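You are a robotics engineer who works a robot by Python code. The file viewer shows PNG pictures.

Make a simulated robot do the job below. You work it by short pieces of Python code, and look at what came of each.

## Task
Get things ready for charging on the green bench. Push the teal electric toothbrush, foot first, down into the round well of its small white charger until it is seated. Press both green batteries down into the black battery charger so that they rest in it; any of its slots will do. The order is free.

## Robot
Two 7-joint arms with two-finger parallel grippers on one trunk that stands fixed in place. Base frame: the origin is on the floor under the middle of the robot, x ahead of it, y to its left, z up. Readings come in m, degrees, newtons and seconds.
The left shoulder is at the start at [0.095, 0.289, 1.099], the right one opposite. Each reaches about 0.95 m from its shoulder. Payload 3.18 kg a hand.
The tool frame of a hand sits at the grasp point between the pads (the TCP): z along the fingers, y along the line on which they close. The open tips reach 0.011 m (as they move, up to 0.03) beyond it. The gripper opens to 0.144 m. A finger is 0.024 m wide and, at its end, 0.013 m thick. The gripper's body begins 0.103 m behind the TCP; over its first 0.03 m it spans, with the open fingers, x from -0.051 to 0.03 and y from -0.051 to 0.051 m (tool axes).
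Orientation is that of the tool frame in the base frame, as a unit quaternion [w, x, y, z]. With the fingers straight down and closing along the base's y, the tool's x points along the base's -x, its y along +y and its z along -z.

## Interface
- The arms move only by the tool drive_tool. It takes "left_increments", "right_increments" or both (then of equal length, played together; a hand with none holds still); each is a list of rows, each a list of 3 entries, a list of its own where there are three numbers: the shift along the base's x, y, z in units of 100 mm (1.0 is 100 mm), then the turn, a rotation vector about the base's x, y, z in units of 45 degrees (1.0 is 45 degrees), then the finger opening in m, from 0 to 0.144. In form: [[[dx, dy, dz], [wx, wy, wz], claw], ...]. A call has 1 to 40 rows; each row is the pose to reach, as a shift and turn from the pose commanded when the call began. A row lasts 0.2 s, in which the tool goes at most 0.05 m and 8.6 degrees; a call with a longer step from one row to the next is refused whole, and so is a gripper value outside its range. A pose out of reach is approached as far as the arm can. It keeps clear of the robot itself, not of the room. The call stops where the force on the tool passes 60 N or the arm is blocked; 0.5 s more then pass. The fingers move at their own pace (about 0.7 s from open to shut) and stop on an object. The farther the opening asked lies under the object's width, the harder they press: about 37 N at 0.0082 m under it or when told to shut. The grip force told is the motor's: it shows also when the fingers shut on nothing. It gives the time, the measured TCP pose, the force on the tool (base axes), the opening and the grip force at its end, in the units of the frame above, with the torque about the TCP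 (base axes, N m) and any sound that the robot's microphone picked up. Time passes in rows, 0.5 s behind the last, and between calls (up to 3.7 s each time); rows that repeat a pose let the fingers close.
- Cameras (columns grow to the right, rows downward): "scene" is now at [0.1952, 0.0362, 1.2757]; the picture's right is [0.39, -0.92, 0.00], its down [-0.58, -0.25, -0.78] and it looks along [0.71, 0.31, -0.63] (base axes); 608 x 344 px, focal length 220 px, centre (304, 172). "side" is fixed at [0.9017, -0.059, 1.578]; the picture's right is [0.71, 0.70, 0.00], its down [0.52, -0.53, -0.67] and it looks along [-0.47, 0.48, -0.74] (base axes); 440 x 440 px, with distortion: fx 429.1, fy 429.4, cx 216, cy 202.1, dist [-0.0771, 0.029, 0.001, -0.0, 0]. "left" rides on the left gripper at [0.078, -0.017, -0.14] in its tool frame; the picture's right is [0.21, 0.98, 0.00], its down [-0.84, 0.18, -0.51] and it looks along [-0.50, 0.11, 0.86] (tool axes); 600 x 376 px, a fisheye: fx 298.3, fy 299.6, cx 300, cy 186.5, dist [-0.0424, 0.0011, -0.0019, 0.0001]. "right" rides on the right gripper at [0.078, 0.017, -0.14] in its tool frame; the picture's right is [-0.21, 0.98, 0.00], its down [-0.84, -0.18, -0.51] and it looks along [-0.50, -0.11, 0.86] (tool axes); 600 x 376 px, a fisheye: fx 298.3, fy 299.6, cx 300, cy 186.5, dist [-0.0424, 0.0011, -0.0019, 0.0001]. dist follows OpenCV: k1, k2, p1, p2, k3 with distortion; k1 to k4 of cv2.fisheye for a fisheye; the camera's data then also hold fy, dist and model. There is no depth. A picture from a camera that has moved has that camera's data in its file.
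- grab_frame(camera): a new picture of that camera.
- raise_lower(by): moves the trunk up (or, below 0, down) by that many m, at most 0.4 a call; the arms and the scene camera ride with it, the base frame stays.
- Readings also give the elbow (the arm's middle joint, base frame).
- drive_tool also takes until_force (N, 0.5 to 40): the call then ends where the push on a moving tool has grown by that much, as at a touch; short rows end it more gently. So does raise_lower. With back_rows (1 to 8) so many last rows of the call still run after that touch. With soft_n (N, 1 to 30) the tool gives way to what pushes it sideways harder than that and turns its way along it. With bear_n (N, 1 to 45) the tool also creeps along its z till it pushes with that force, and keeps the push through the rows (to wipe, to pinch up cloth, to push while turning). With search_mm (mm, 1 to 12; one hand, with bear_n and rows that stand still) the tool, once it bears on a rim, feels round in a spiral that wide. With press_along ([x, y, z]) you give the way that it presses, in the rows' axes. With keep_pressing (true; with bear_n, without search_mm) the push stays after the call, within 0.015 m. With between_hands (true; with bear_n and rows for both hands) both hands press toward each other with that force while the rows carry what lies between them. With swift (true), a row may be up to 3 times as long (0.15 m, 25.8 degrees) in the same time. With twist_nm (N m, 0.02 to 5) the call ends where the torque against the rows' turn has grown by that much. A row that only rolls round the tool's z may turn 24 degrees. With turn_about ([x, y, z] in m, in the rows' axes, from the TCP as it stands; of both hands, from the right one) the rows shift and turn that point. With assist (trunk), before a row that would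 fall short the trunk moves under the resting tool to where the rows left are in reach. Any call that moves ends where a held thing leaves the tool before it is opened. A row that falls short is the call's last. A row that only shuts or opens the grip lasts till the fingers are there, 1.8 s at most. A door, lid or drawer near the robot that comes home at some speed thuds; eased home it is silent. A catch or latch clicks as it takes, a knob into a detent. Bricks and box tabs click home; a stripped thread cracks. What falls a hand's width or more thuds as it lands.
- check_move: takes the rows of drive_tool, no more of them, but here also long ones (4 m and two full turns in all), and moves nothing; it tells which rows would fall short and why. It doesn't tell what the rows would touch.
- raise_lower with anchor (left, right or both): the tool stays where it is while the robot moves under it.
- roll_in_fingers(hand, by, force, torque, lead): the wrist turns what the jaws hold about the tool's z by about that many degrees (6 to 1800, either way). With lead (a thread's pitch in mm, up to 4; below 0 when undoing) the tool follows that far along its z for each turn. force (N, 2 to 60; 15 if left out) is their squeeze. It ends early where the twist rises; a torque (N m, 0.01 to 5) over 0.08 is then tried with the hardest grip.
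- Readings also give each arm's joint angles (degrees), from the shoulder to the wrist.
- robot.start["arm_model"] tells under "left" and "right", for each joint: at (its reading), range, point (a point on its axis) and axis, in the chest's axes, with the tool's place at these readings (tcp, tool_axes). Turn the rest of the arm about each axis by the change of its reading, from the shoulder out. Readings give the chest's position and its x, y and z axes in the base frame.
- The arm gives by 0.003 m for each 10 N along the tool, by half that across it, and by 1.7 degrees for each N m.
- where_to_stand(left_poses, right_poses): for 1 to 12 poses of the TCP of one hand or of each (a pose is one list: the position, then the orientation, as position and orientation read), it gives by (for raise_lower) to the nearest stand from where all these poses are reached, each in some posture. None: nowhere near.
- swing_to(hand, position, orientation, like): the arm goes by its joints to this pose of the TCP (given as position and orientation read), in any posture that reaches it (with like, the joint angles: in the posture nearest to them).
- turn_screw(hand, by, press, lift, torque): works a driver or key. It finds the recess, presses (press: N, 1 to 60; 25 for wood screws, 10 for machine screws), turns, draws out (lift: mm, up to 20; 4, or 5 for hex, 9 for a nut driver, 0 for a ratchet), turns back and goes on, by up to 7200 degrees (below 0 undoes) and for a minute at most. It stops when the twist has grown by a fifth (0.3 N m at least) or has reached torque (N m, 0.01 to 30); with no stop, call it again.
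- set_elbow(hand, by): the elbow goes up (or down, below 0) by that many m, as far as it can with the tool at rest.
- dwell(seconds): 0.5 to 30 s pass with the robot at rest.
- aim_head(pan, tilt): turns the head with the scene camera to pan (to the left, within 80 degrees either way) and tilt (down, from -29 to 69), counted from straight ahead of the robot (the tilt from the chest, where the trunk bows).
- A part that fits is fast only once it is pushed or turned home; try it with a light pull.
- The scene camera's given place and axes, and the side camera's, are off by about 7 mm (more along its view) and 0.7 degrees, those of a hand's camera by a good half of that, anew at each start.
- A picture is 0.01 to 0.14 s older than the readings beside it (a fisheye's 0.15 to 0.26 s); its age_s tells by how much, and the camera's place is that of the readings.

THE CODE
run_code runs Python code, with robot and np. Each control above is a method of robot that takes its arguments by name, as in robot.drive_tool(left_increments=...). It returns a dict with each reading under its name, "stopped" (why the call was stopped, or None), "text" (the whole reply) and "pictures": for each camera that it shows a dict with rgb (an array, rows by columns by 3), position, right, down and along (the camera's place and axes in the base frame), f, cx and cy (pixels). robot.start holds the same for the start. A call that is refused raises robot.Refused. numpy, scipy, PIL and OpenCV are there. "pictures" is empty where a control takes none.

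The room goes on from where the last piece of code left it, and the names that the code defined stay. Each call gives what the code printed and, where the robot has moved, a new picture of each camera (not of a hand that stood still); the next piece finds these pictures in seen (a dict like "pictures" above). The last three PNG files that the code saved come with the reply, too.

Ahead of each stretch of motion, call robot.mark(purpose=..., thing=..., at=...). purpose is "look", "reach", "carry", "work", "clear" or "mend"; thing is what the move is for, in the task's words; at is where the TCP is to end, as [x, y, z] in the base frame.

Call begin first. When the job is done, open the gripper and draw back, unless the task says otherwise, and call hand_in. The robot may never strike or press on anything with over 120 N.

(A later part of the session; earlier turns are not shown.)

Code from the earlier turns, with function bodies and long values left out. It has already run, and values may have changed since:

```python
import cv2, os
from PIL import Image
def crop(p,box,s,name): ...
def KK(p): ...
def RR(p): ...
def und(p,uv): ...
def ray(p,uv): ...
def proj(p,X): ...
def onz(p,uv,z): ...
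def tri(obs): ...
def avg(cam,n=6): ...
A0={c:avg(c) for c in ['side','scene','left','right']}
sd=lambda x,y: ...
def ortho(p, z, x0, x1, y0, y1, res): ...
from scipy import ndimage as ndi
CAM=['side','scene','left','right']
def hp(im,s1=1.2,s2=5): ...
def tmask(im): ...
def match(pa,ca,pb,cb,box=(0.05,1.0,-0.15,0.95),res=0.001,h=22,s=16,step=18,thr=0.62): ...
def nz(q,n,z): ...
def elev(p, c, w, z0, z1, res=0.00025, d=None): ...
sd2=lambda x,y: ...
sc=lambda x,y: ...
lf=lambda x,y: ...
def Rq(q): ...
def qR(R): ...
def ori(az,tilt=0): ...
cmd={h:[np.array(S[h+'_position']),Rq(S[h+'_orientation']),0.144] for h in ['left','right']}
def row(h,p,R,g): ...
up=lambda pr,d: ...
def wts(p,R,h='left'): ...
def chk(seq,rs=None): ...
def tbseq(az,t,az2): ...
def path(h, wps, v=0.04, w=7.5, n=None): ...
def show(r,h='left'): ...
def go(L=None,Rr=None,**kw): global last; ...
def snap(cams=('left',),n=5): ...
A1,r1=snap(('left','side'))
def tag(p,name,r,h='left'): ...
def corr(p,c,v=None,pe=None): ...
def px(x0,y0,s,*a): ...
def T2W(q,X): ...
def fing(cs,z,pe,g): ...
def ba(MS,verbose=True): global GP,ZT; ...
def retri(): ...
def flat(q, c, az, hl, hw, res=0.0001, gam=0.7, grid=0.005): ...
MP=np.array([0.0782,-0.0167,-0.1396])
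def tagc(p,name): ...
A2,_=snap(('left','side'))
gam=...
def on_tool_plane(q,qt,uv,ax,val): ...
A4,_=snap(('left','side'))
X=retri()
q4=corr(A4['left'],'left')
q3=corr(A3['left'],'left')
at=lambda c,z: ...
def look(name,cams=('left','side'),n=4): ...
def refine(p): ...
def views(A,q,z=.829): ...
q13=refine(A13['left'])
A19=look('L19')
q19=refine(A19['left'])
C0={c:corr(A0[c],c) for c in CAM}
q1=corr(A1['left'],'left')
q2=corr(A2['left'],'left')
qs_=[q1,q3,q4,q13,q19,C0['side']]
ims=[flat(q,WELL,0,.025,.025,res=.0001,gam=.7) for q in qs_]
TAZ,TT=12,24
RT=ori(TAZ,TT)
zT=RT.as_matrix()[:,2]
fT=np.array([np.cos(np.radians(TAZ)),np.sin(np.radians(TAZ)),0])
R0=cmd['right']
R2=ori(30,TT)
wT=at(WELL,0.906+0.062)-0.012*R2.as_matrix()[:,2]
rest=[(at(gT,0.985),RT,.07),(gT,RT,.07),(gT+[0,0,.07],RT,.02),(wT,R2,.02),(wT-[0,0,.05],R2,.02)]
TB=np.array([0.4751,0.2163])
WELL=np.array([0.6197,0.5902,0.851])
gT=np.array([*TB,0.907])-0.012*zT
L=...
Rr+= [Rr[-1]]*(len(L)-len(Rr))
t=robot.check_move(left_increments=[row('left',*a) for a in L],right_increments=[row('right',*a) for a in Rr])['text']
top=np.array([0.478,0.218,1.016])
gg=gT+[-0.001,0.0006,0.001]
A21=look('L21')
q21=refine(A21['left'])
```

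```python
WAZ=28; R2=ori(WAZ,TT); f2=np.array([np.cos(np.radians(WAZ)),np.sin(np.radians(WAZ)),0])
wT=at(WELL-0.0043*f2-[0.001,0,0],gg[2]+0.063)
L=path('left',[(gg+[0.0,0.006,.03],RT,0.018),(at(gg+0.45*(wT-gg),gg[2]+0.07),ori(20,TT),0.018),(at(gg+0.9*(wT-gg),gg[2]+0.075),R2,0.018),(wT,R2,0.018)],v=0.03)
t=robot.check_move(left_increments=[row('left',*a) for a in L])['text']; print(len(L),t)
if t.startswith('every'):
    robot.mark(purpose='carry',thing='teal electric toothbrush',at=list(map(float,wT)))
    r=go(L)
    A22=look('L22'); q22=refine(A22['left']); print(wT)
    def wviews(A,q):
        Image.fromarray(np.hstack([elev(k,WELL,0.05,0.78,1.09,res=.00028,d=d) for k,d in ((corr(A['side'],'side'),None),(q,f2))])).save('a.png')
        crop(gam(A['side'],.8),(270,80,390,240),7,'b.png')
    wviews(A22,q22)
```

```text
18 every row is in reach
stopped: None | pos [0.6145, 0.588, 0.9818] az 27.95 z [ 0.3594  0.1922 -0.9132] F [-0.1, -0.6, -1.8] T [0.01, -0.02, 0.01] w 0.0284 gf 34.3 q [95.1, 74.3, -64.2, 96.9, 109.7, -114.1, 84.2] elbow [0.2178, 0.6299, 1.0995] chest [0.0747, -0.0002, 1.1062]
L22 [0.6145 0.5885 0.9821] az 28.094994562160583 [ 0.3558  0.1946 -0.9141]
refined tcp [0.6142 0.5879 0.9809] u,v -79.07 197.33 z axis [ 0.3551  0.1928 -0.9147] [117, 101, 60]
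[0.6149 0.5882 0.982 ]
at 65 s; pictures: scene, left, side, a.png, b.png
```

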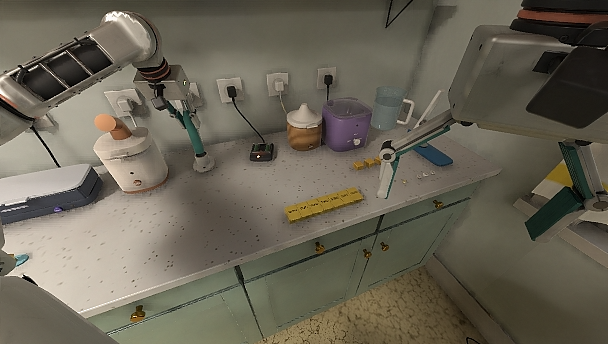

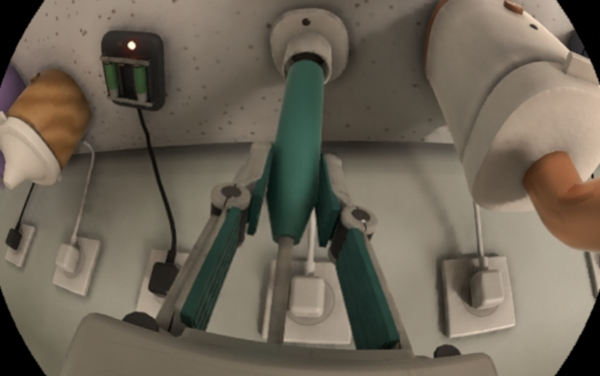

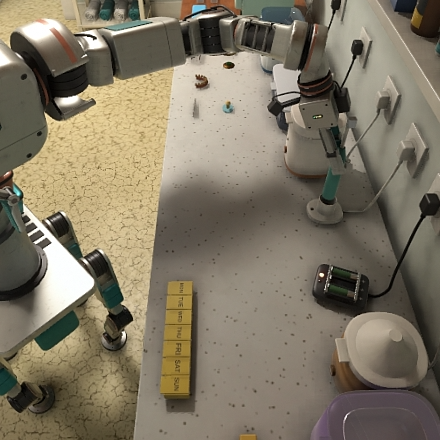

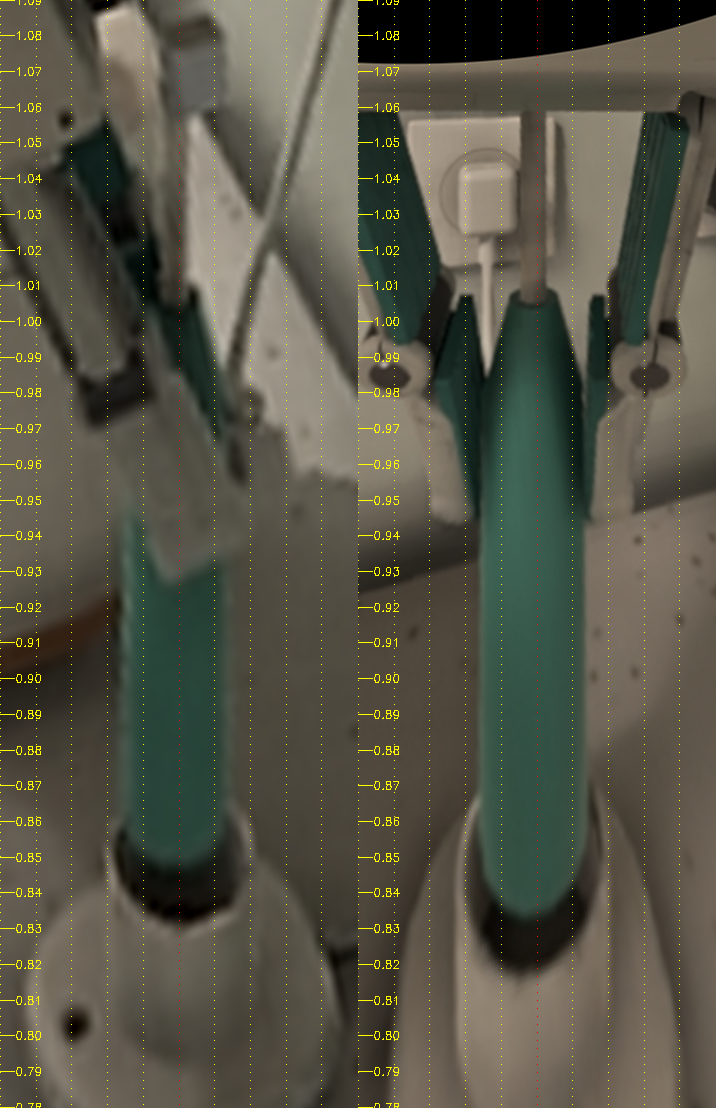

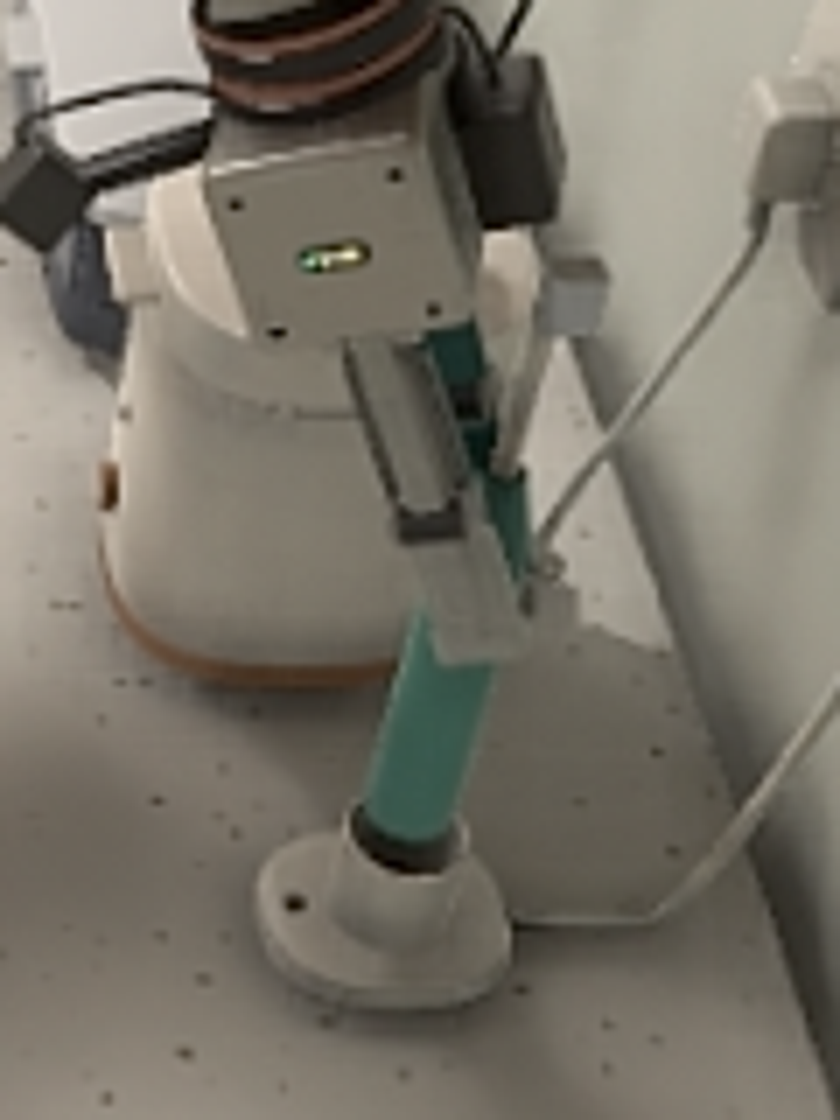

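```python
w2=wT+0.0012*f2+0.0005*np.array([f2[1],-f2[0],0])
robot.mark(purpose='work',thing='teal electric toothbrush',at=[float(w2[0]),float(w2[1]),0.934])
zs=list(np.arange(0.978,0.949,-0.004))+list(np.arange(0.947,0.9159,-0.0025))
r=go([(at(w2,z),R2,0.018) for z in zs],until_force=18); print(r['text'])
A23=look('L23'); q23=refine(A23['left']); wviews(A23,q23)
```

```text
stopped: stopped in row 18 (left hand): the force on the tool changed by as much as was asked; the commanded pose now lies on the row's line, as far along as the tool got | pos [0.6166, 0.5885, 0.9377] az 27.99 z [ 0.3602  0.1963 -0.912 ] F [0.7, 0.3, 3.0] T [-0.02, -0.07, 0.0] w 0.0284 gf 34.5 q [89.6, 75.5, -64.7, 98.5, 104.0, -106.3, 82.1] elbow [0.2116, 0.6359, 1.0902] chest [0.0745, -0.0004, 1.1059]
t: 69.4
left_position: [0.6166, 0.5885, 0.9377]
left_orientation: [0.203, -0.236, 0.949, 0.053]
left_ft_force: [0.7, 0.3, 3.0]
left_torque: [-0.02, -0.07, 0.0]
left_gripper_width: 0.0284
left_grasp_force: 34.5
left_joint angles: [89.6, 75.5, -64.7, 98.5, 104.0, -106.3, 82.1]
left_elbow: [0.2116, 0.6359, 1.0902]
right_position: [0.4151, -0.067, 1.0947]
right_orientation: [0.0, 0.001, 1.0, 0.0]
right_ft_force: [-0.3, 0.0, 0.1]
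right_torque: [0.01, -0.01, -0.02]
right_gripper_width: 0.1441
right_grasp_force: 0.0
right_joint angles: [135.2, 22.4, -85.3, 108.5, -95.0, 117.9, -130.4]
right_elbow: [0.3849, -0.4014, 1.2963]
left joints allow a turn about the tool's z of: [250.0, -90.0]
trunk travel left (down, up): [-0.185, 0.184]
chest position: [0.0745, -0.0004, 1.1059]
chest axes: [[0.9777, 0.0001, -0.2098], [0.0, 1.0, 0.0002], [0.2098, -0.0002, 0.9777]]
head pan, tilt: [23.2, 39.1]
stopped in row 18 (left hand): the force on the tool changed by as much as was asked; the commanded pose now lies on the row's line, as far along as the tool got
L23 [0.6171 0.5885 0.9375] az 28.15369161921897 [ 0.3605  0.1957 -0.912 ]
refined tcp [0.616  0.5882 0.9376] u,v -77.23 196.82 z axis [ 0.3589  0.197  -0.9124] [100, 78, 56]
at 69 s; pictures: scene, left, side, a.png, b.png
```

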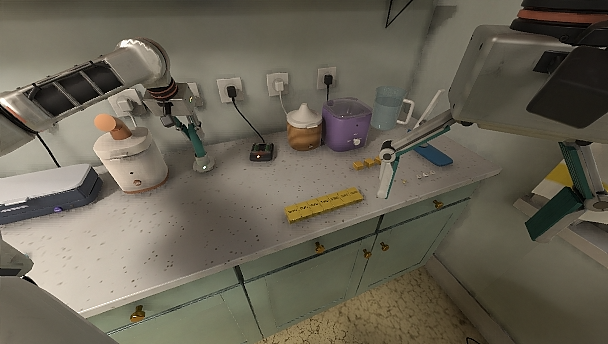

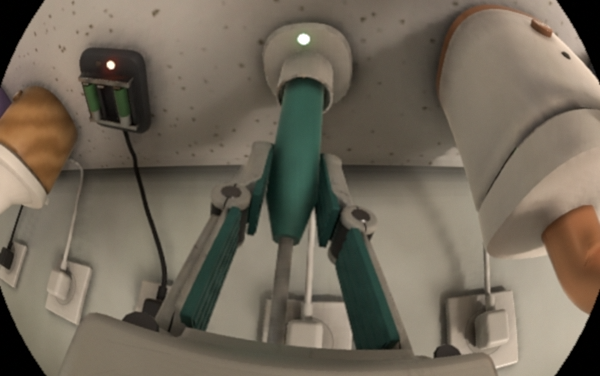

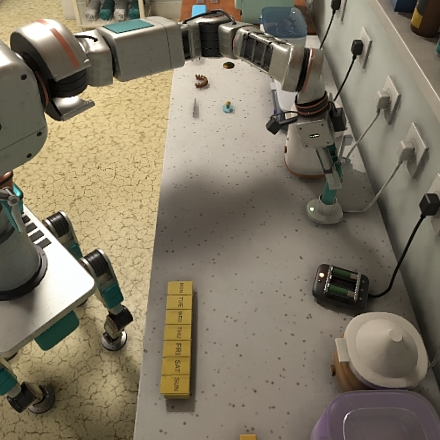

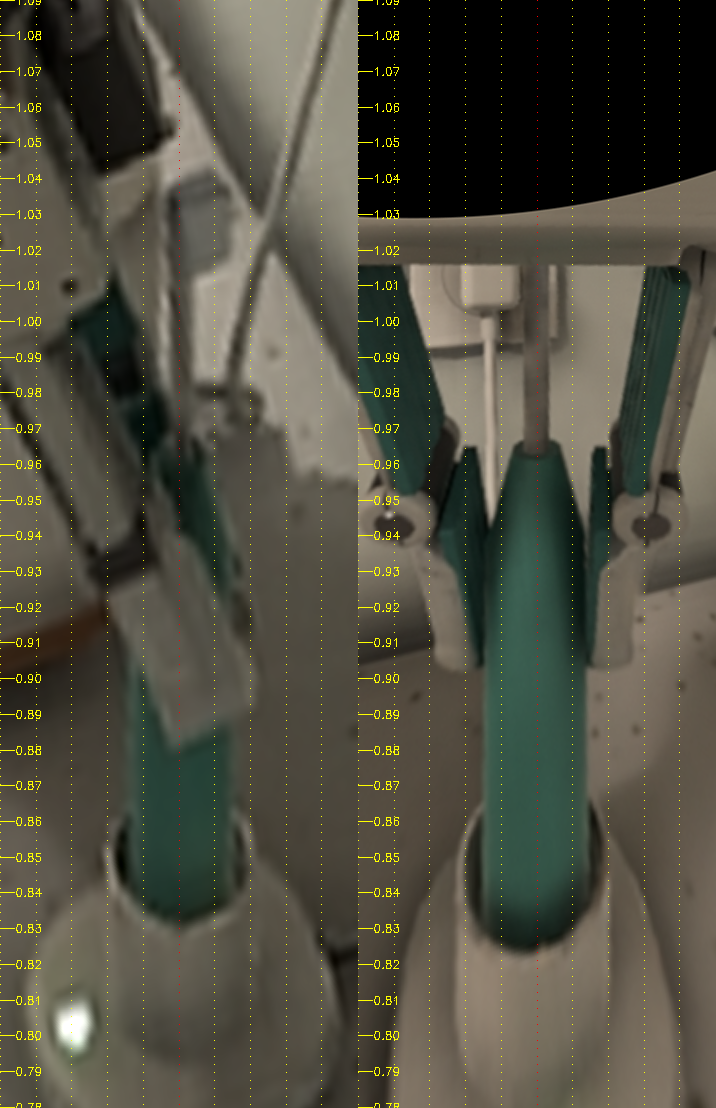

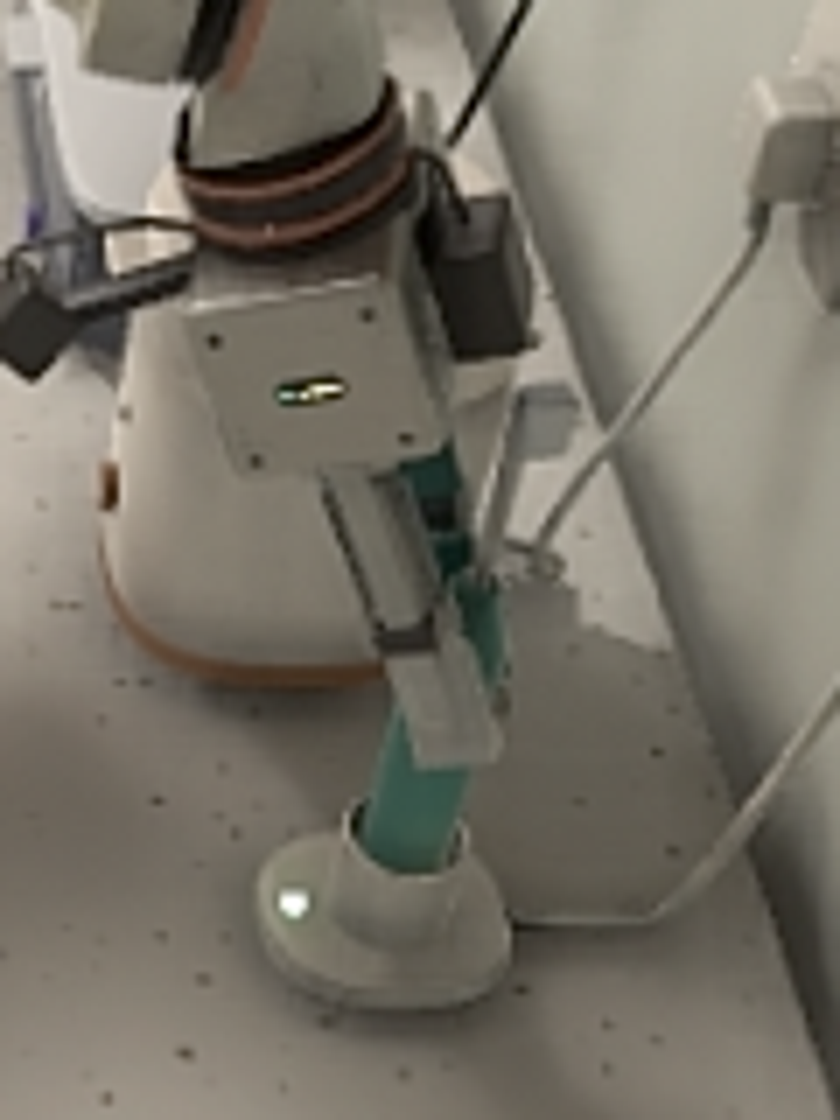

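```python
cmd['left']=[at(w2,0.9375),R2,0.018]
robot.mark(purpose='work',thing='teal electric toothbrush',at=[float(w2[0]),float(w2[1]),0.9405])
r=go([(at(w2,z),R2,0.018) for z in (0.9385,0.9395,0.9405,0.9412,0.9412,0.9412)],until_force=8); print(r['text'].split('\n')[-3:])
A24=look('L24',n=6); q24=refine(A24['left']); wviews(A24,q24)
def led(A,q):
    out=[]
    for k in (q,corr(A['side'],'side')):
        u=proj(k,X['led'])[0]; x0,y0=int(u[0])-9,int(u[1])-9
        g=k['rgb'][y0:y0+19,x0:x0+19].astype(float).mean(2); w=np.clip(g-200,0,None); cy,cx=ndi.center_of_mass(w); out.append((k,(x0+cx,y0+cy)))
    return tri(out)[0],out[1][1]
print(led(A23,q23),led(A24,q24))
Image.fromarray(np.hstack([cv2.resize(gam(A['side'],.8)[170:235,295:355],None,fx=10,fy=10,interpolation=cv2.INTER_CUBIC) for A in (A23,A24)])).save('c.png')
```

```text
stopped: None | pos [0.6179, 0.5891, 0.9385] az 28.10 z [ 0.3581  0.1963 -0.9128] F [-0.1, 0.2, -1.5] T [0.0, -0.01, 0.01] w 0.0284 gf 34.0 q [89.9, 75.4, -64.7, 98.3, 104.4, -106.8, 82.2] elbow [0.2181, 0.6352, 1.0922] chest [0.0748, -0.0001, 1.1062]
['chest position: [0.0748, -0.0001, 1.1062]', 'chest axes: [[0.9779, 0.0, -0.2093], [0.0, 1.0, -0.0001], [0.2093, 0.0, 0.9779]]', 'head pan, tilt: [23.2, 39.1]']
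L24 [0.6171 0.5877 0.9396] az 28.155879736850608 [ 0.3566  0.1947 -0.9137]
refined tcp [0.6171 0.5886 0.9398] u,v -76.06 196.75 z axis [ 0.3566  0.1958 -0.9135] [100, 89, 63]
(array([0.5974, 0.5685, 0.8149]), (np.float64(311.28412874583796), np.float64(208.6204217536071))) (array([0.5973, 0.5683, 0.8154]), (np.float64(311.21882640586796), np.float64(208.50977995110026)))
at 71 s; pictures: scene, side, a.png, b.png, c.png
```

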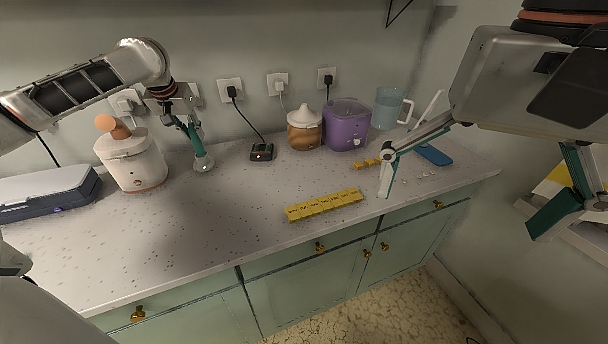

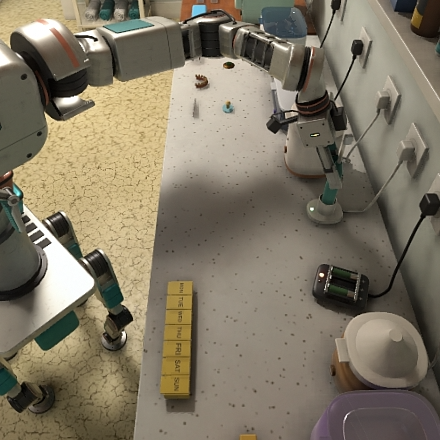

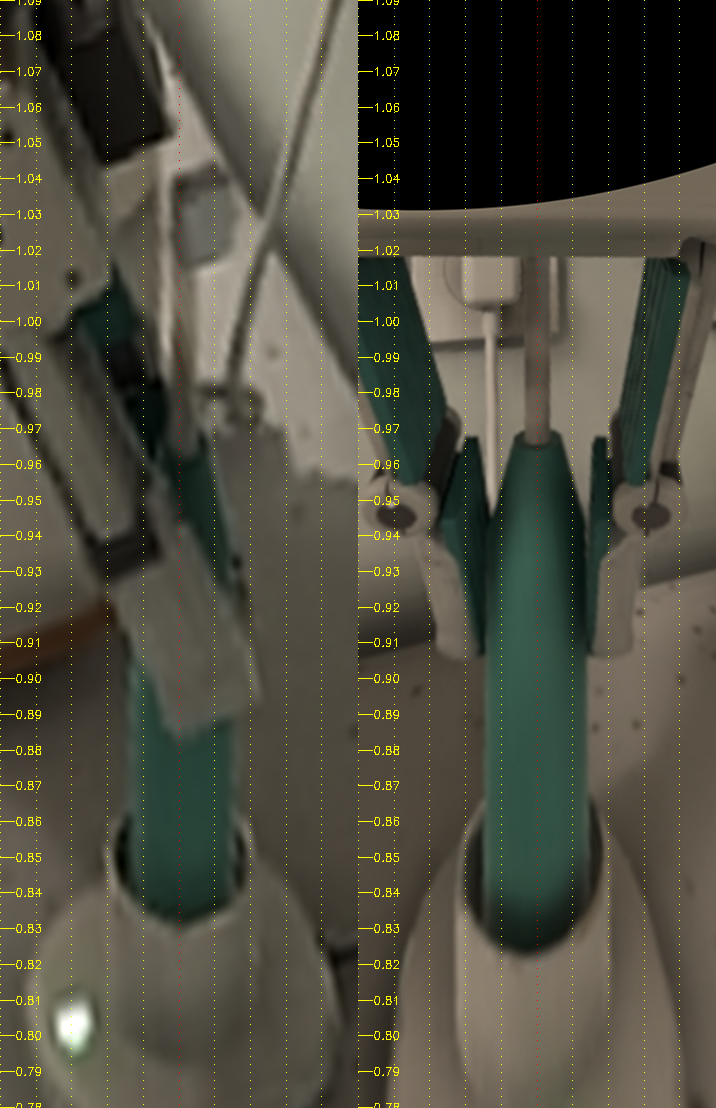

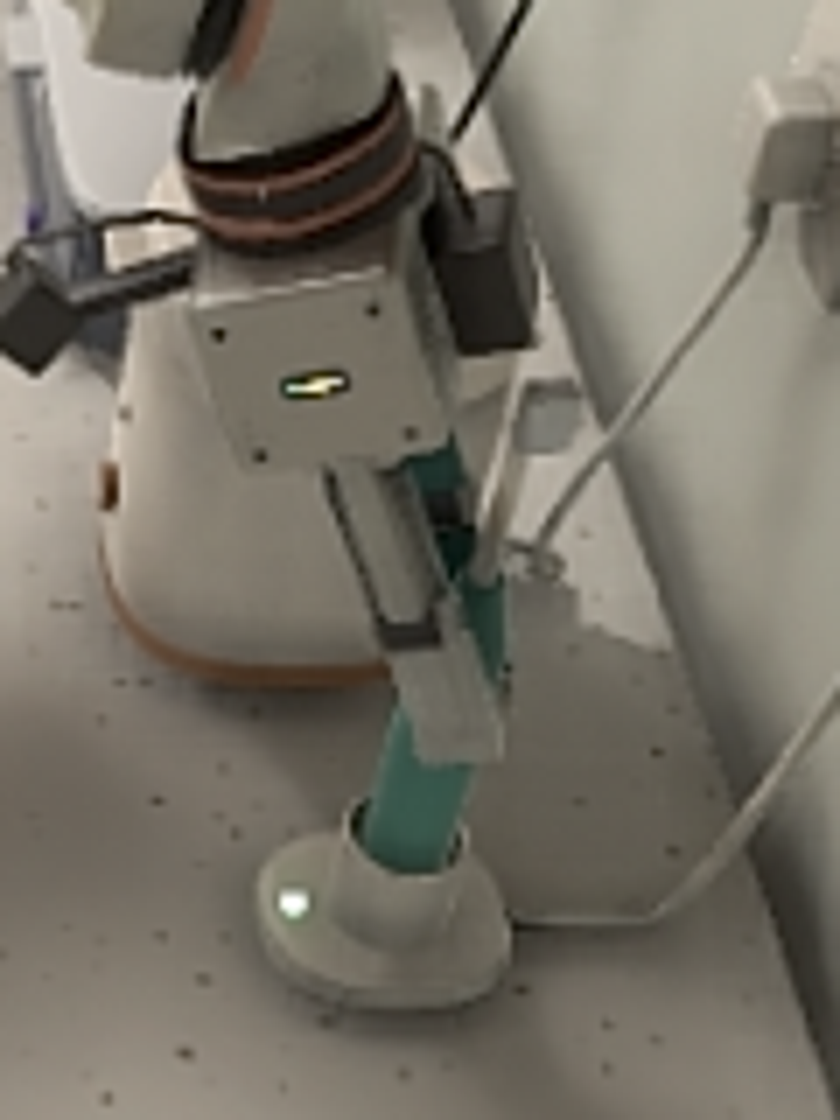

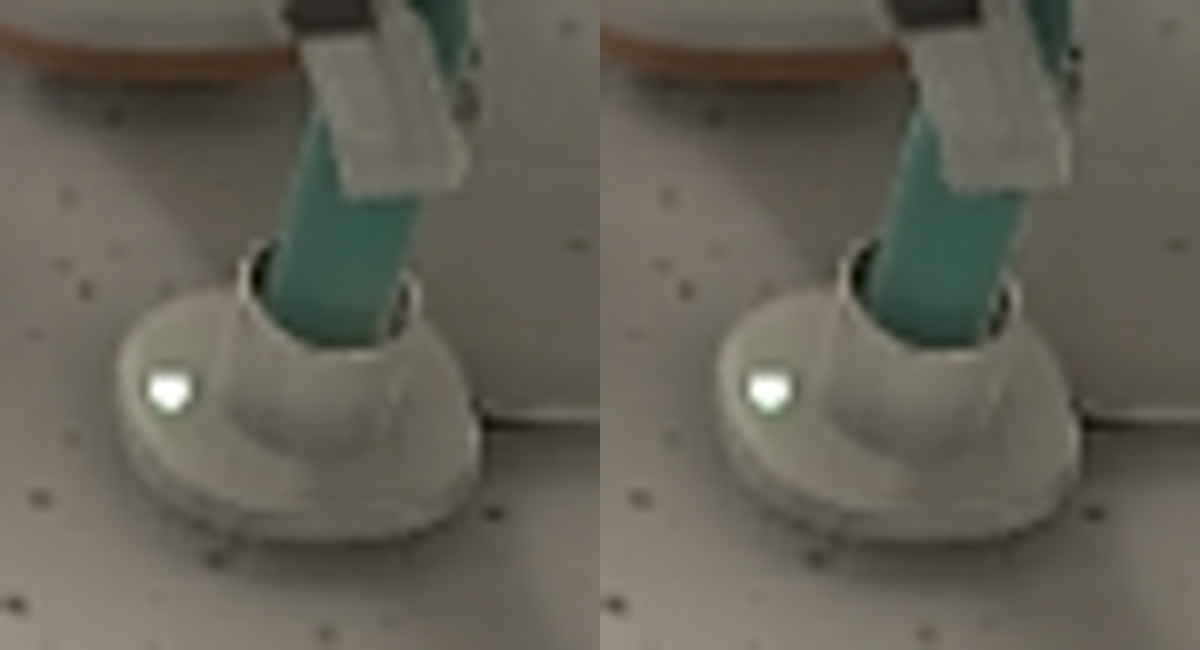

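```python
robot.mark(purpose='work',thing='teal electric toothbrush',at=[float(w2[0]),float(w2[1]),0.937])
w3=w2-0.0008*f2
r=go([(at(w3,z),R2,0.018) for z in np.arange(0.9395,0.9189,-0.0015)],until_force=34); print(r['text'].split('\n')[-3:])
A25=look('L25',n=6); q25=refine(A25['left']); wviews(A25,q25); print(led(A25,q25))
```

```text
stopped: None | pos [0.6148, 0.5881, 0.9375] az 28.28 z [ 0.3751  0.2051 -0.904 ] F [0.4, 0.3, 32.3] T [0.17, -0.06, 0.05] w 0.0284 gf 34.0 q [88.6, 76.1, -64.5, 99.4, 102.5, -104.7, 82.1] elbow [0.2067, 0.6372, 1.087] chest [0.0725, -0.0017, 1.1063]
['chest position: [0.0725, -0.0017, 1.1063]', 'chest axes: [[0.9785, 0.0004, -0.2065], [0.0, 1.0, 0.0019], [0.2065, -0.0019, 0.9785]]', 'head pan, tilt: [23.2, 39.1]']
L25 [0.6153 0.5873 0.9364] az 28.278666758819583 [ 0.3742  0.2043 -0.9046]
refined tcp [0.6142 0.5876 0.9374] u,v -79.19 197.01 z axis [ 0.3741  0.2037 -0.9048] [97, 77, 57]
(array([0.5974, 0.5683, 0.815 ]), (np.float64(311.2430875576037), np.float64(208.6278801843318)))
at 74 s; pictures: scene, side, a.png, b.png
```

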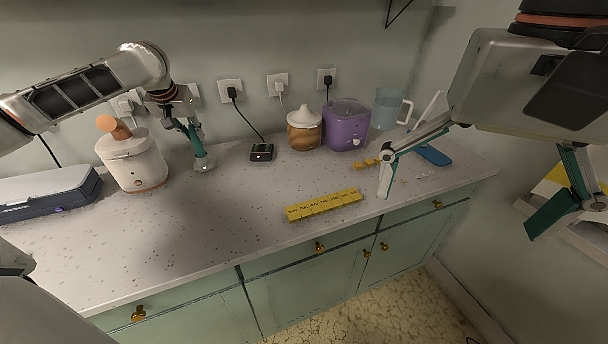

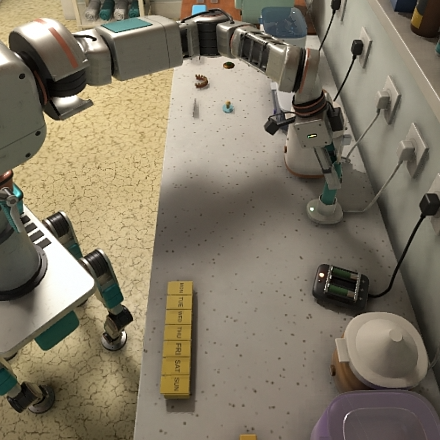

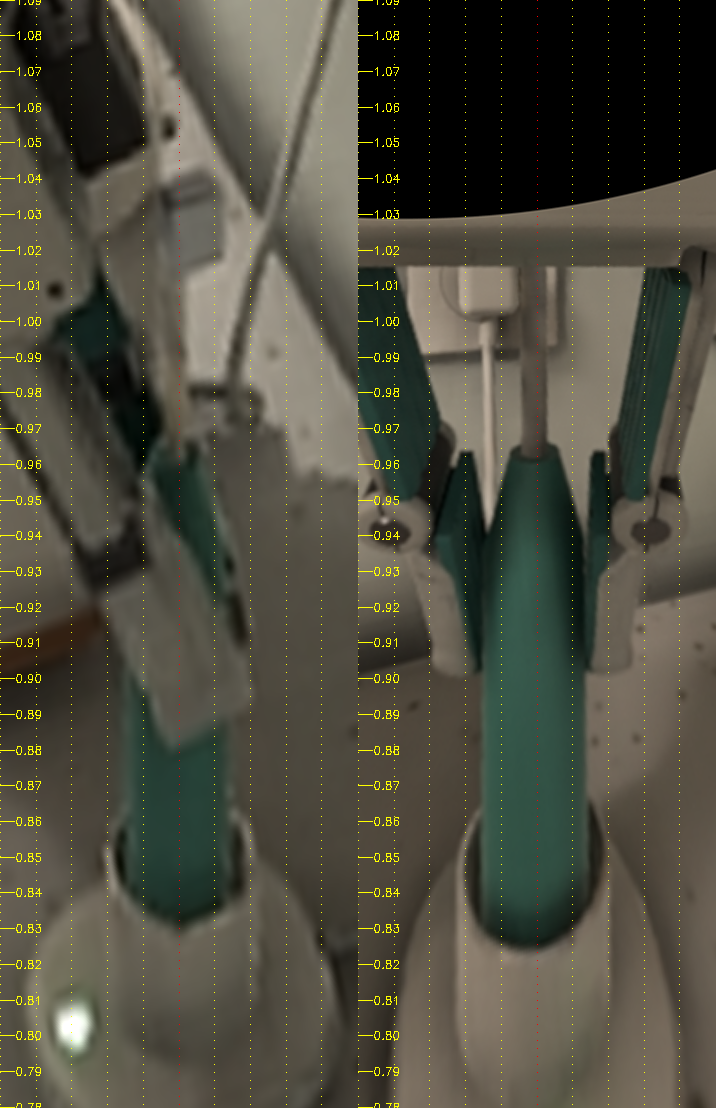

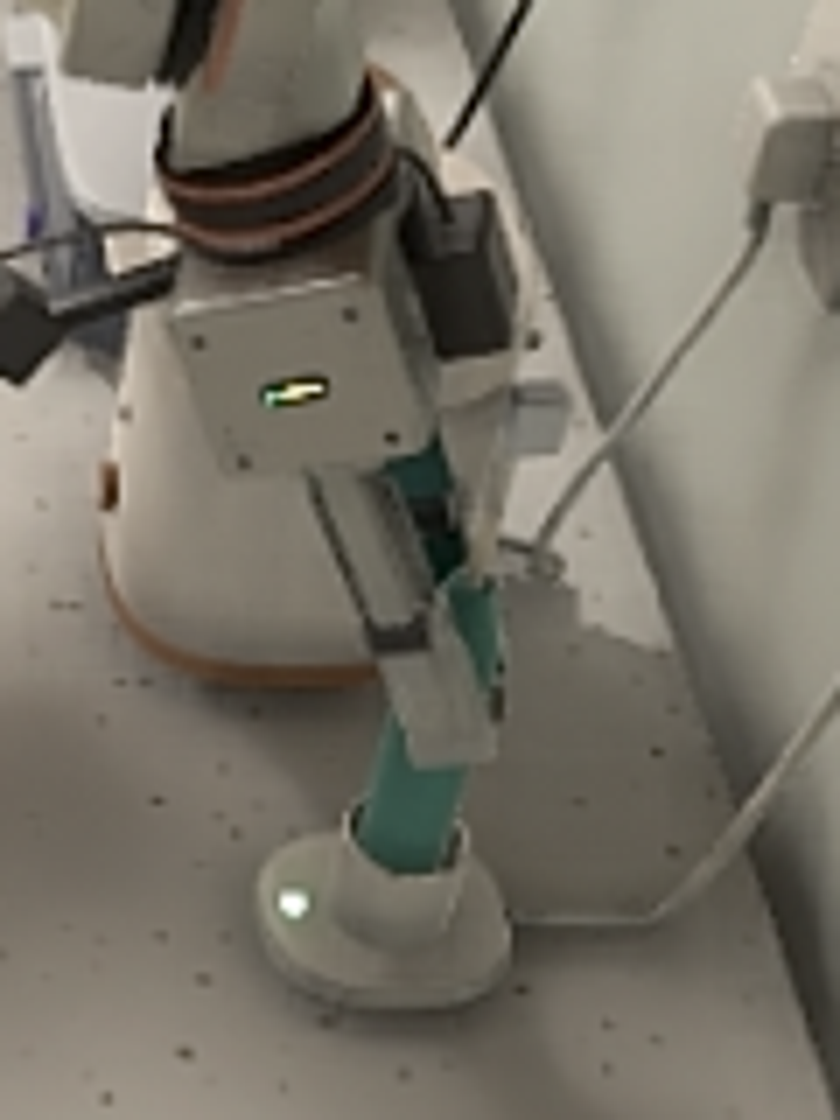

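```python
end=at(w3+[-0.11,-0.11,0],1.02)
robot.mark(purpose='clear',thing='teal electric toothbrush',at=list(map(float,end)))
r=go([(at(w3,z),R2,0.018) for z in (0.926,0.932,0.936,0.938)]+[(at(w3,0.938),R2,0.018),(at(w3,0.938),R2,0.07)])
r=go(path('left',[(at(w3-0.05*f2,0.965),R2,0.075),(end,ori(WAZ,15),0.11)],v=0.03))
A26,_=snap(('left','side','scene')); tagc(A26['left'],'L26'); q26=refine(A26['left']); 
Image.fromarray(np.hstack([elev(k,WELL,0.05,0.78,1.06,res=.00028) for k in (corr(A26['side'],'side'),q26,corr(A26['scene'],'scene'))])).save('a.png')
Image.fromarray(np.hstack([cv2.resize(A['side']['rgb'][:,130:],None,fx=2.4,fy=2.4,interpolation=cv2.INTER_CUBIC) for A in (A0,A26)])).save('b.png')
crop(gam(A26['side']),(300,240,390,320),10,'c.png')
```

```text
stopped: None | pos [0.6154, 0.5894, 0.9367] az 28.19 z [ 0.3584  0.1947 -0.913 ] F [0.4, -0.1, -0.8] T [0.03, 0.03, 0.01] w 0.0696 gf 0.1 q [89.1, 75.6, -64.3, 98.6, 104.1, -106.3, 82.1] elbow [0.2099, 0.6329, 1.0898] chest [0.0743, -0.0005, 1.1056]
stopped: None | pos [0.5045, 0.479, 1.0167] az 28.13 z [ 0.2288  0.1227 -0.9657] F [-0.2, 0.3, 0.3] T [-0.03, 0.0, 0.03] w 0.1096 gf 0.1 q [105.1, 76.6, -66.0, 117.1, 141.3, -138.3, 118.9] elbow [0.2056, 0.6355, 1.1199] chest [0.0743, -0.0005, 1.1056]
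L26 [0.504  0.4779 1.0166] az 28.126007519493157 [ 0.228   0.1239 -0.9657]
refined tcp [0.5041 0.4781 1.0177] u,v -224.73 143.07 z axis [ 0.2301  0.1235 -0.9653] [551, 169, 321]
at 79 s; pictures: scene, left, side, a.png, b.png, c.png
```

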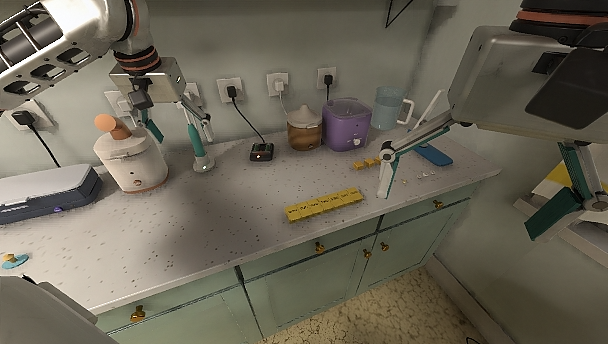

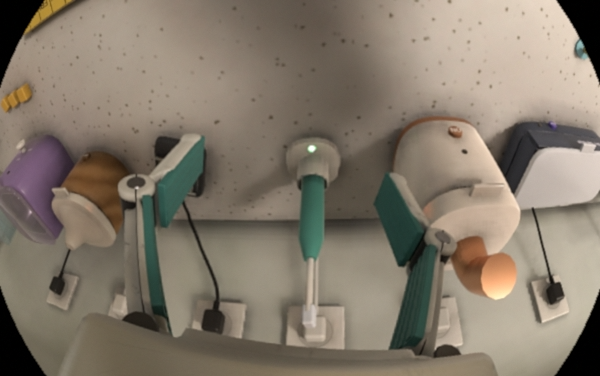

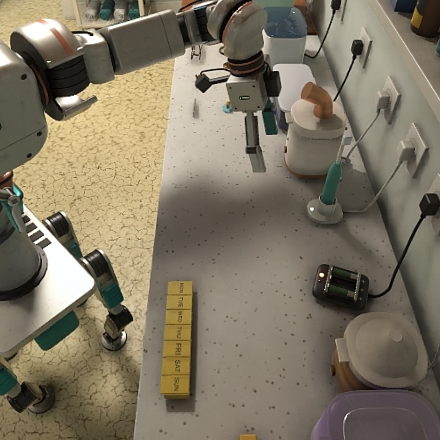

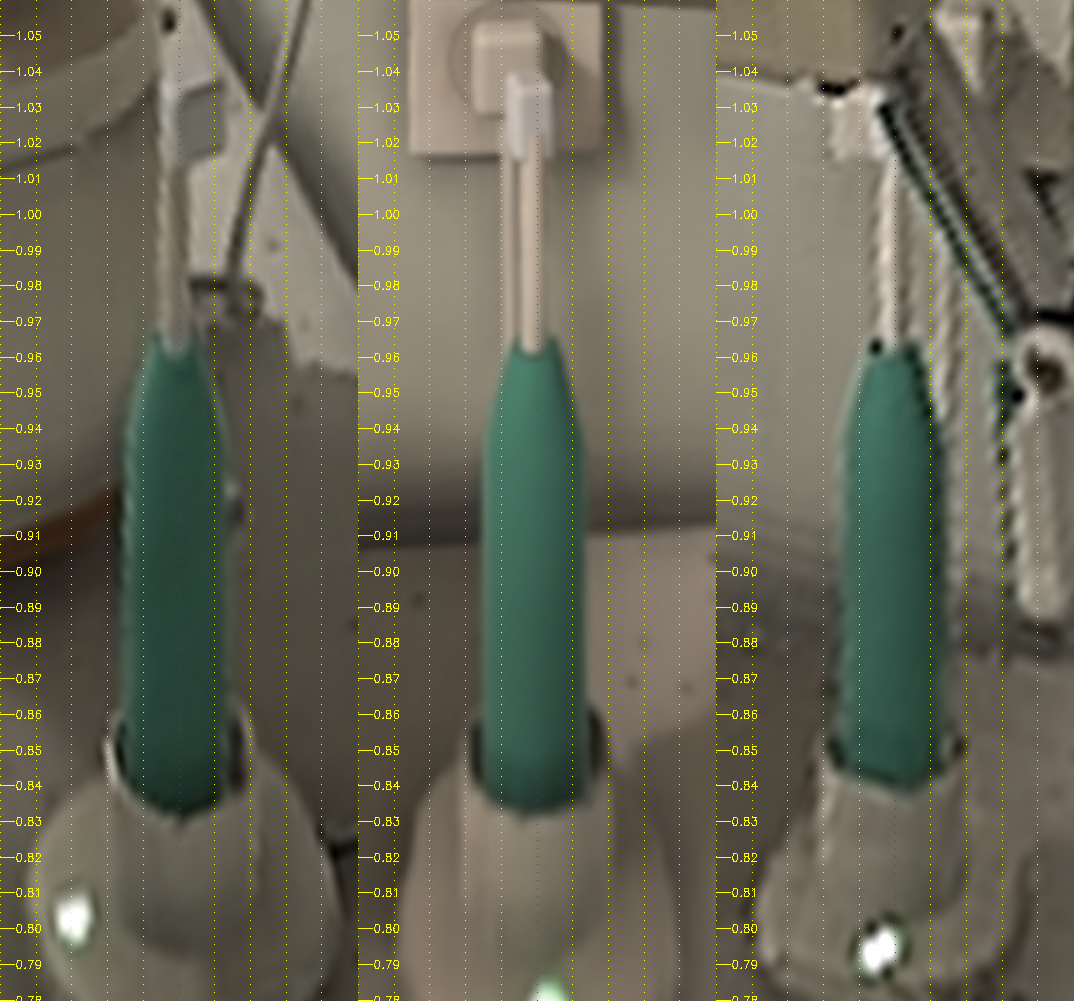

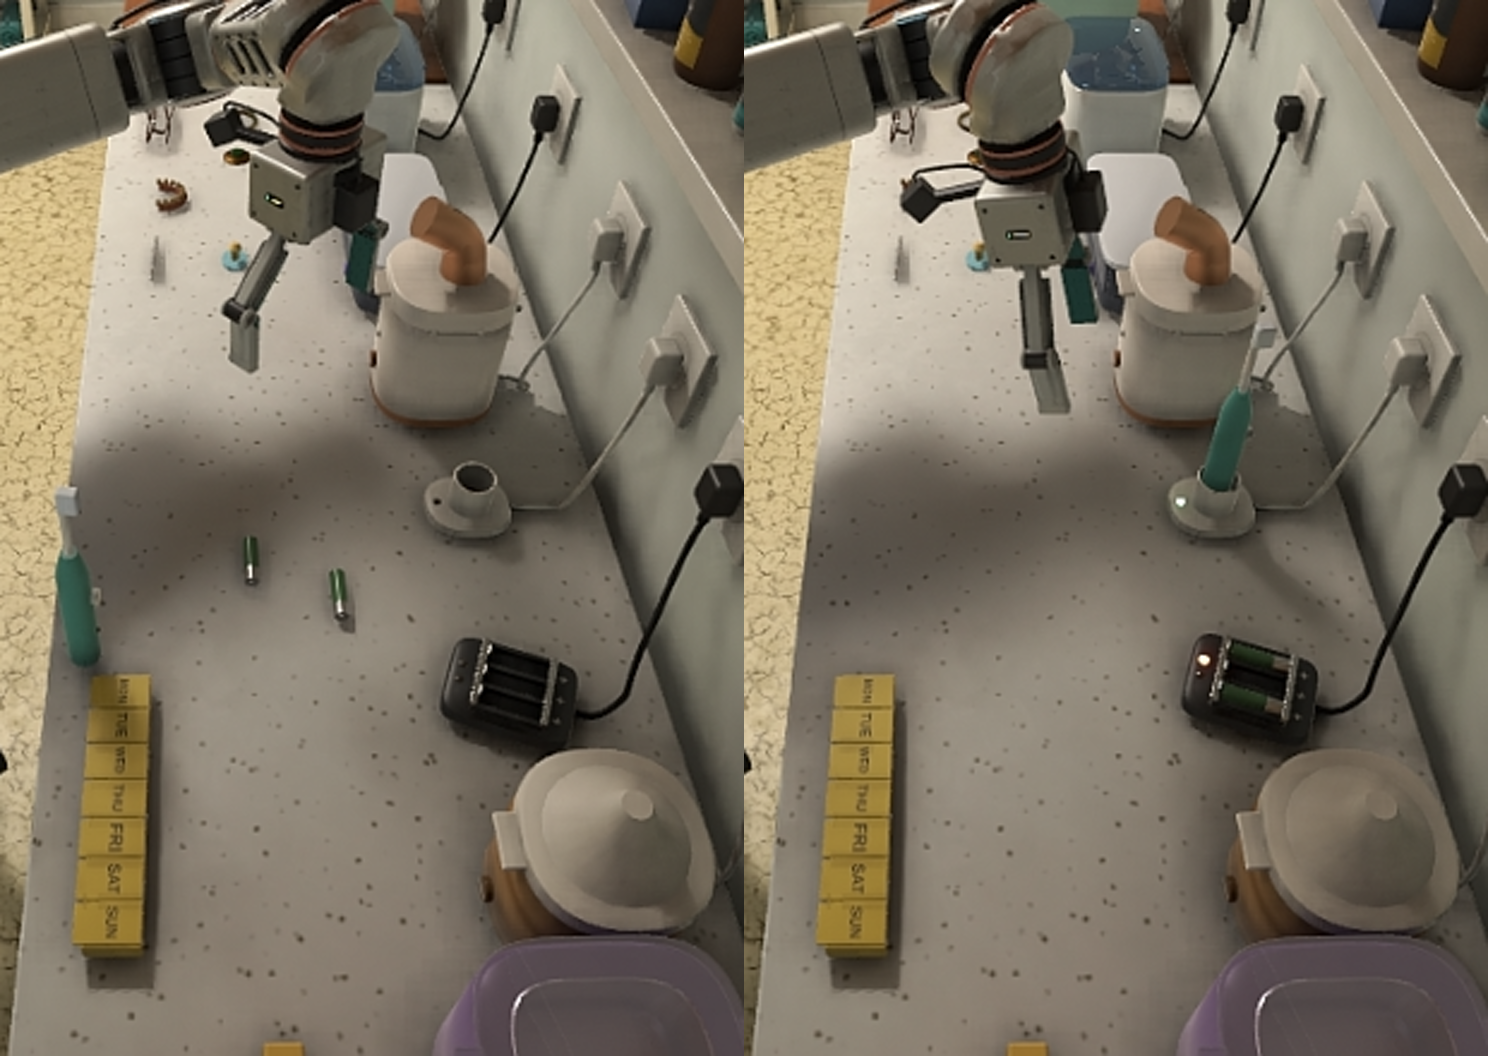

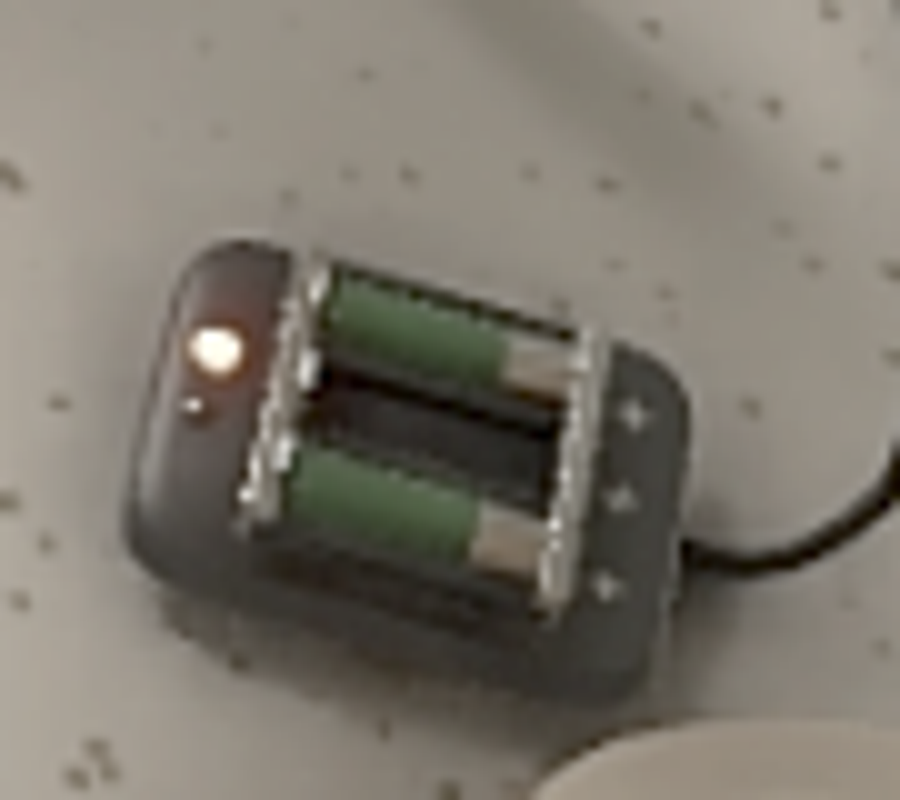

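Request:
hand_in()

```text
Handed in.
```

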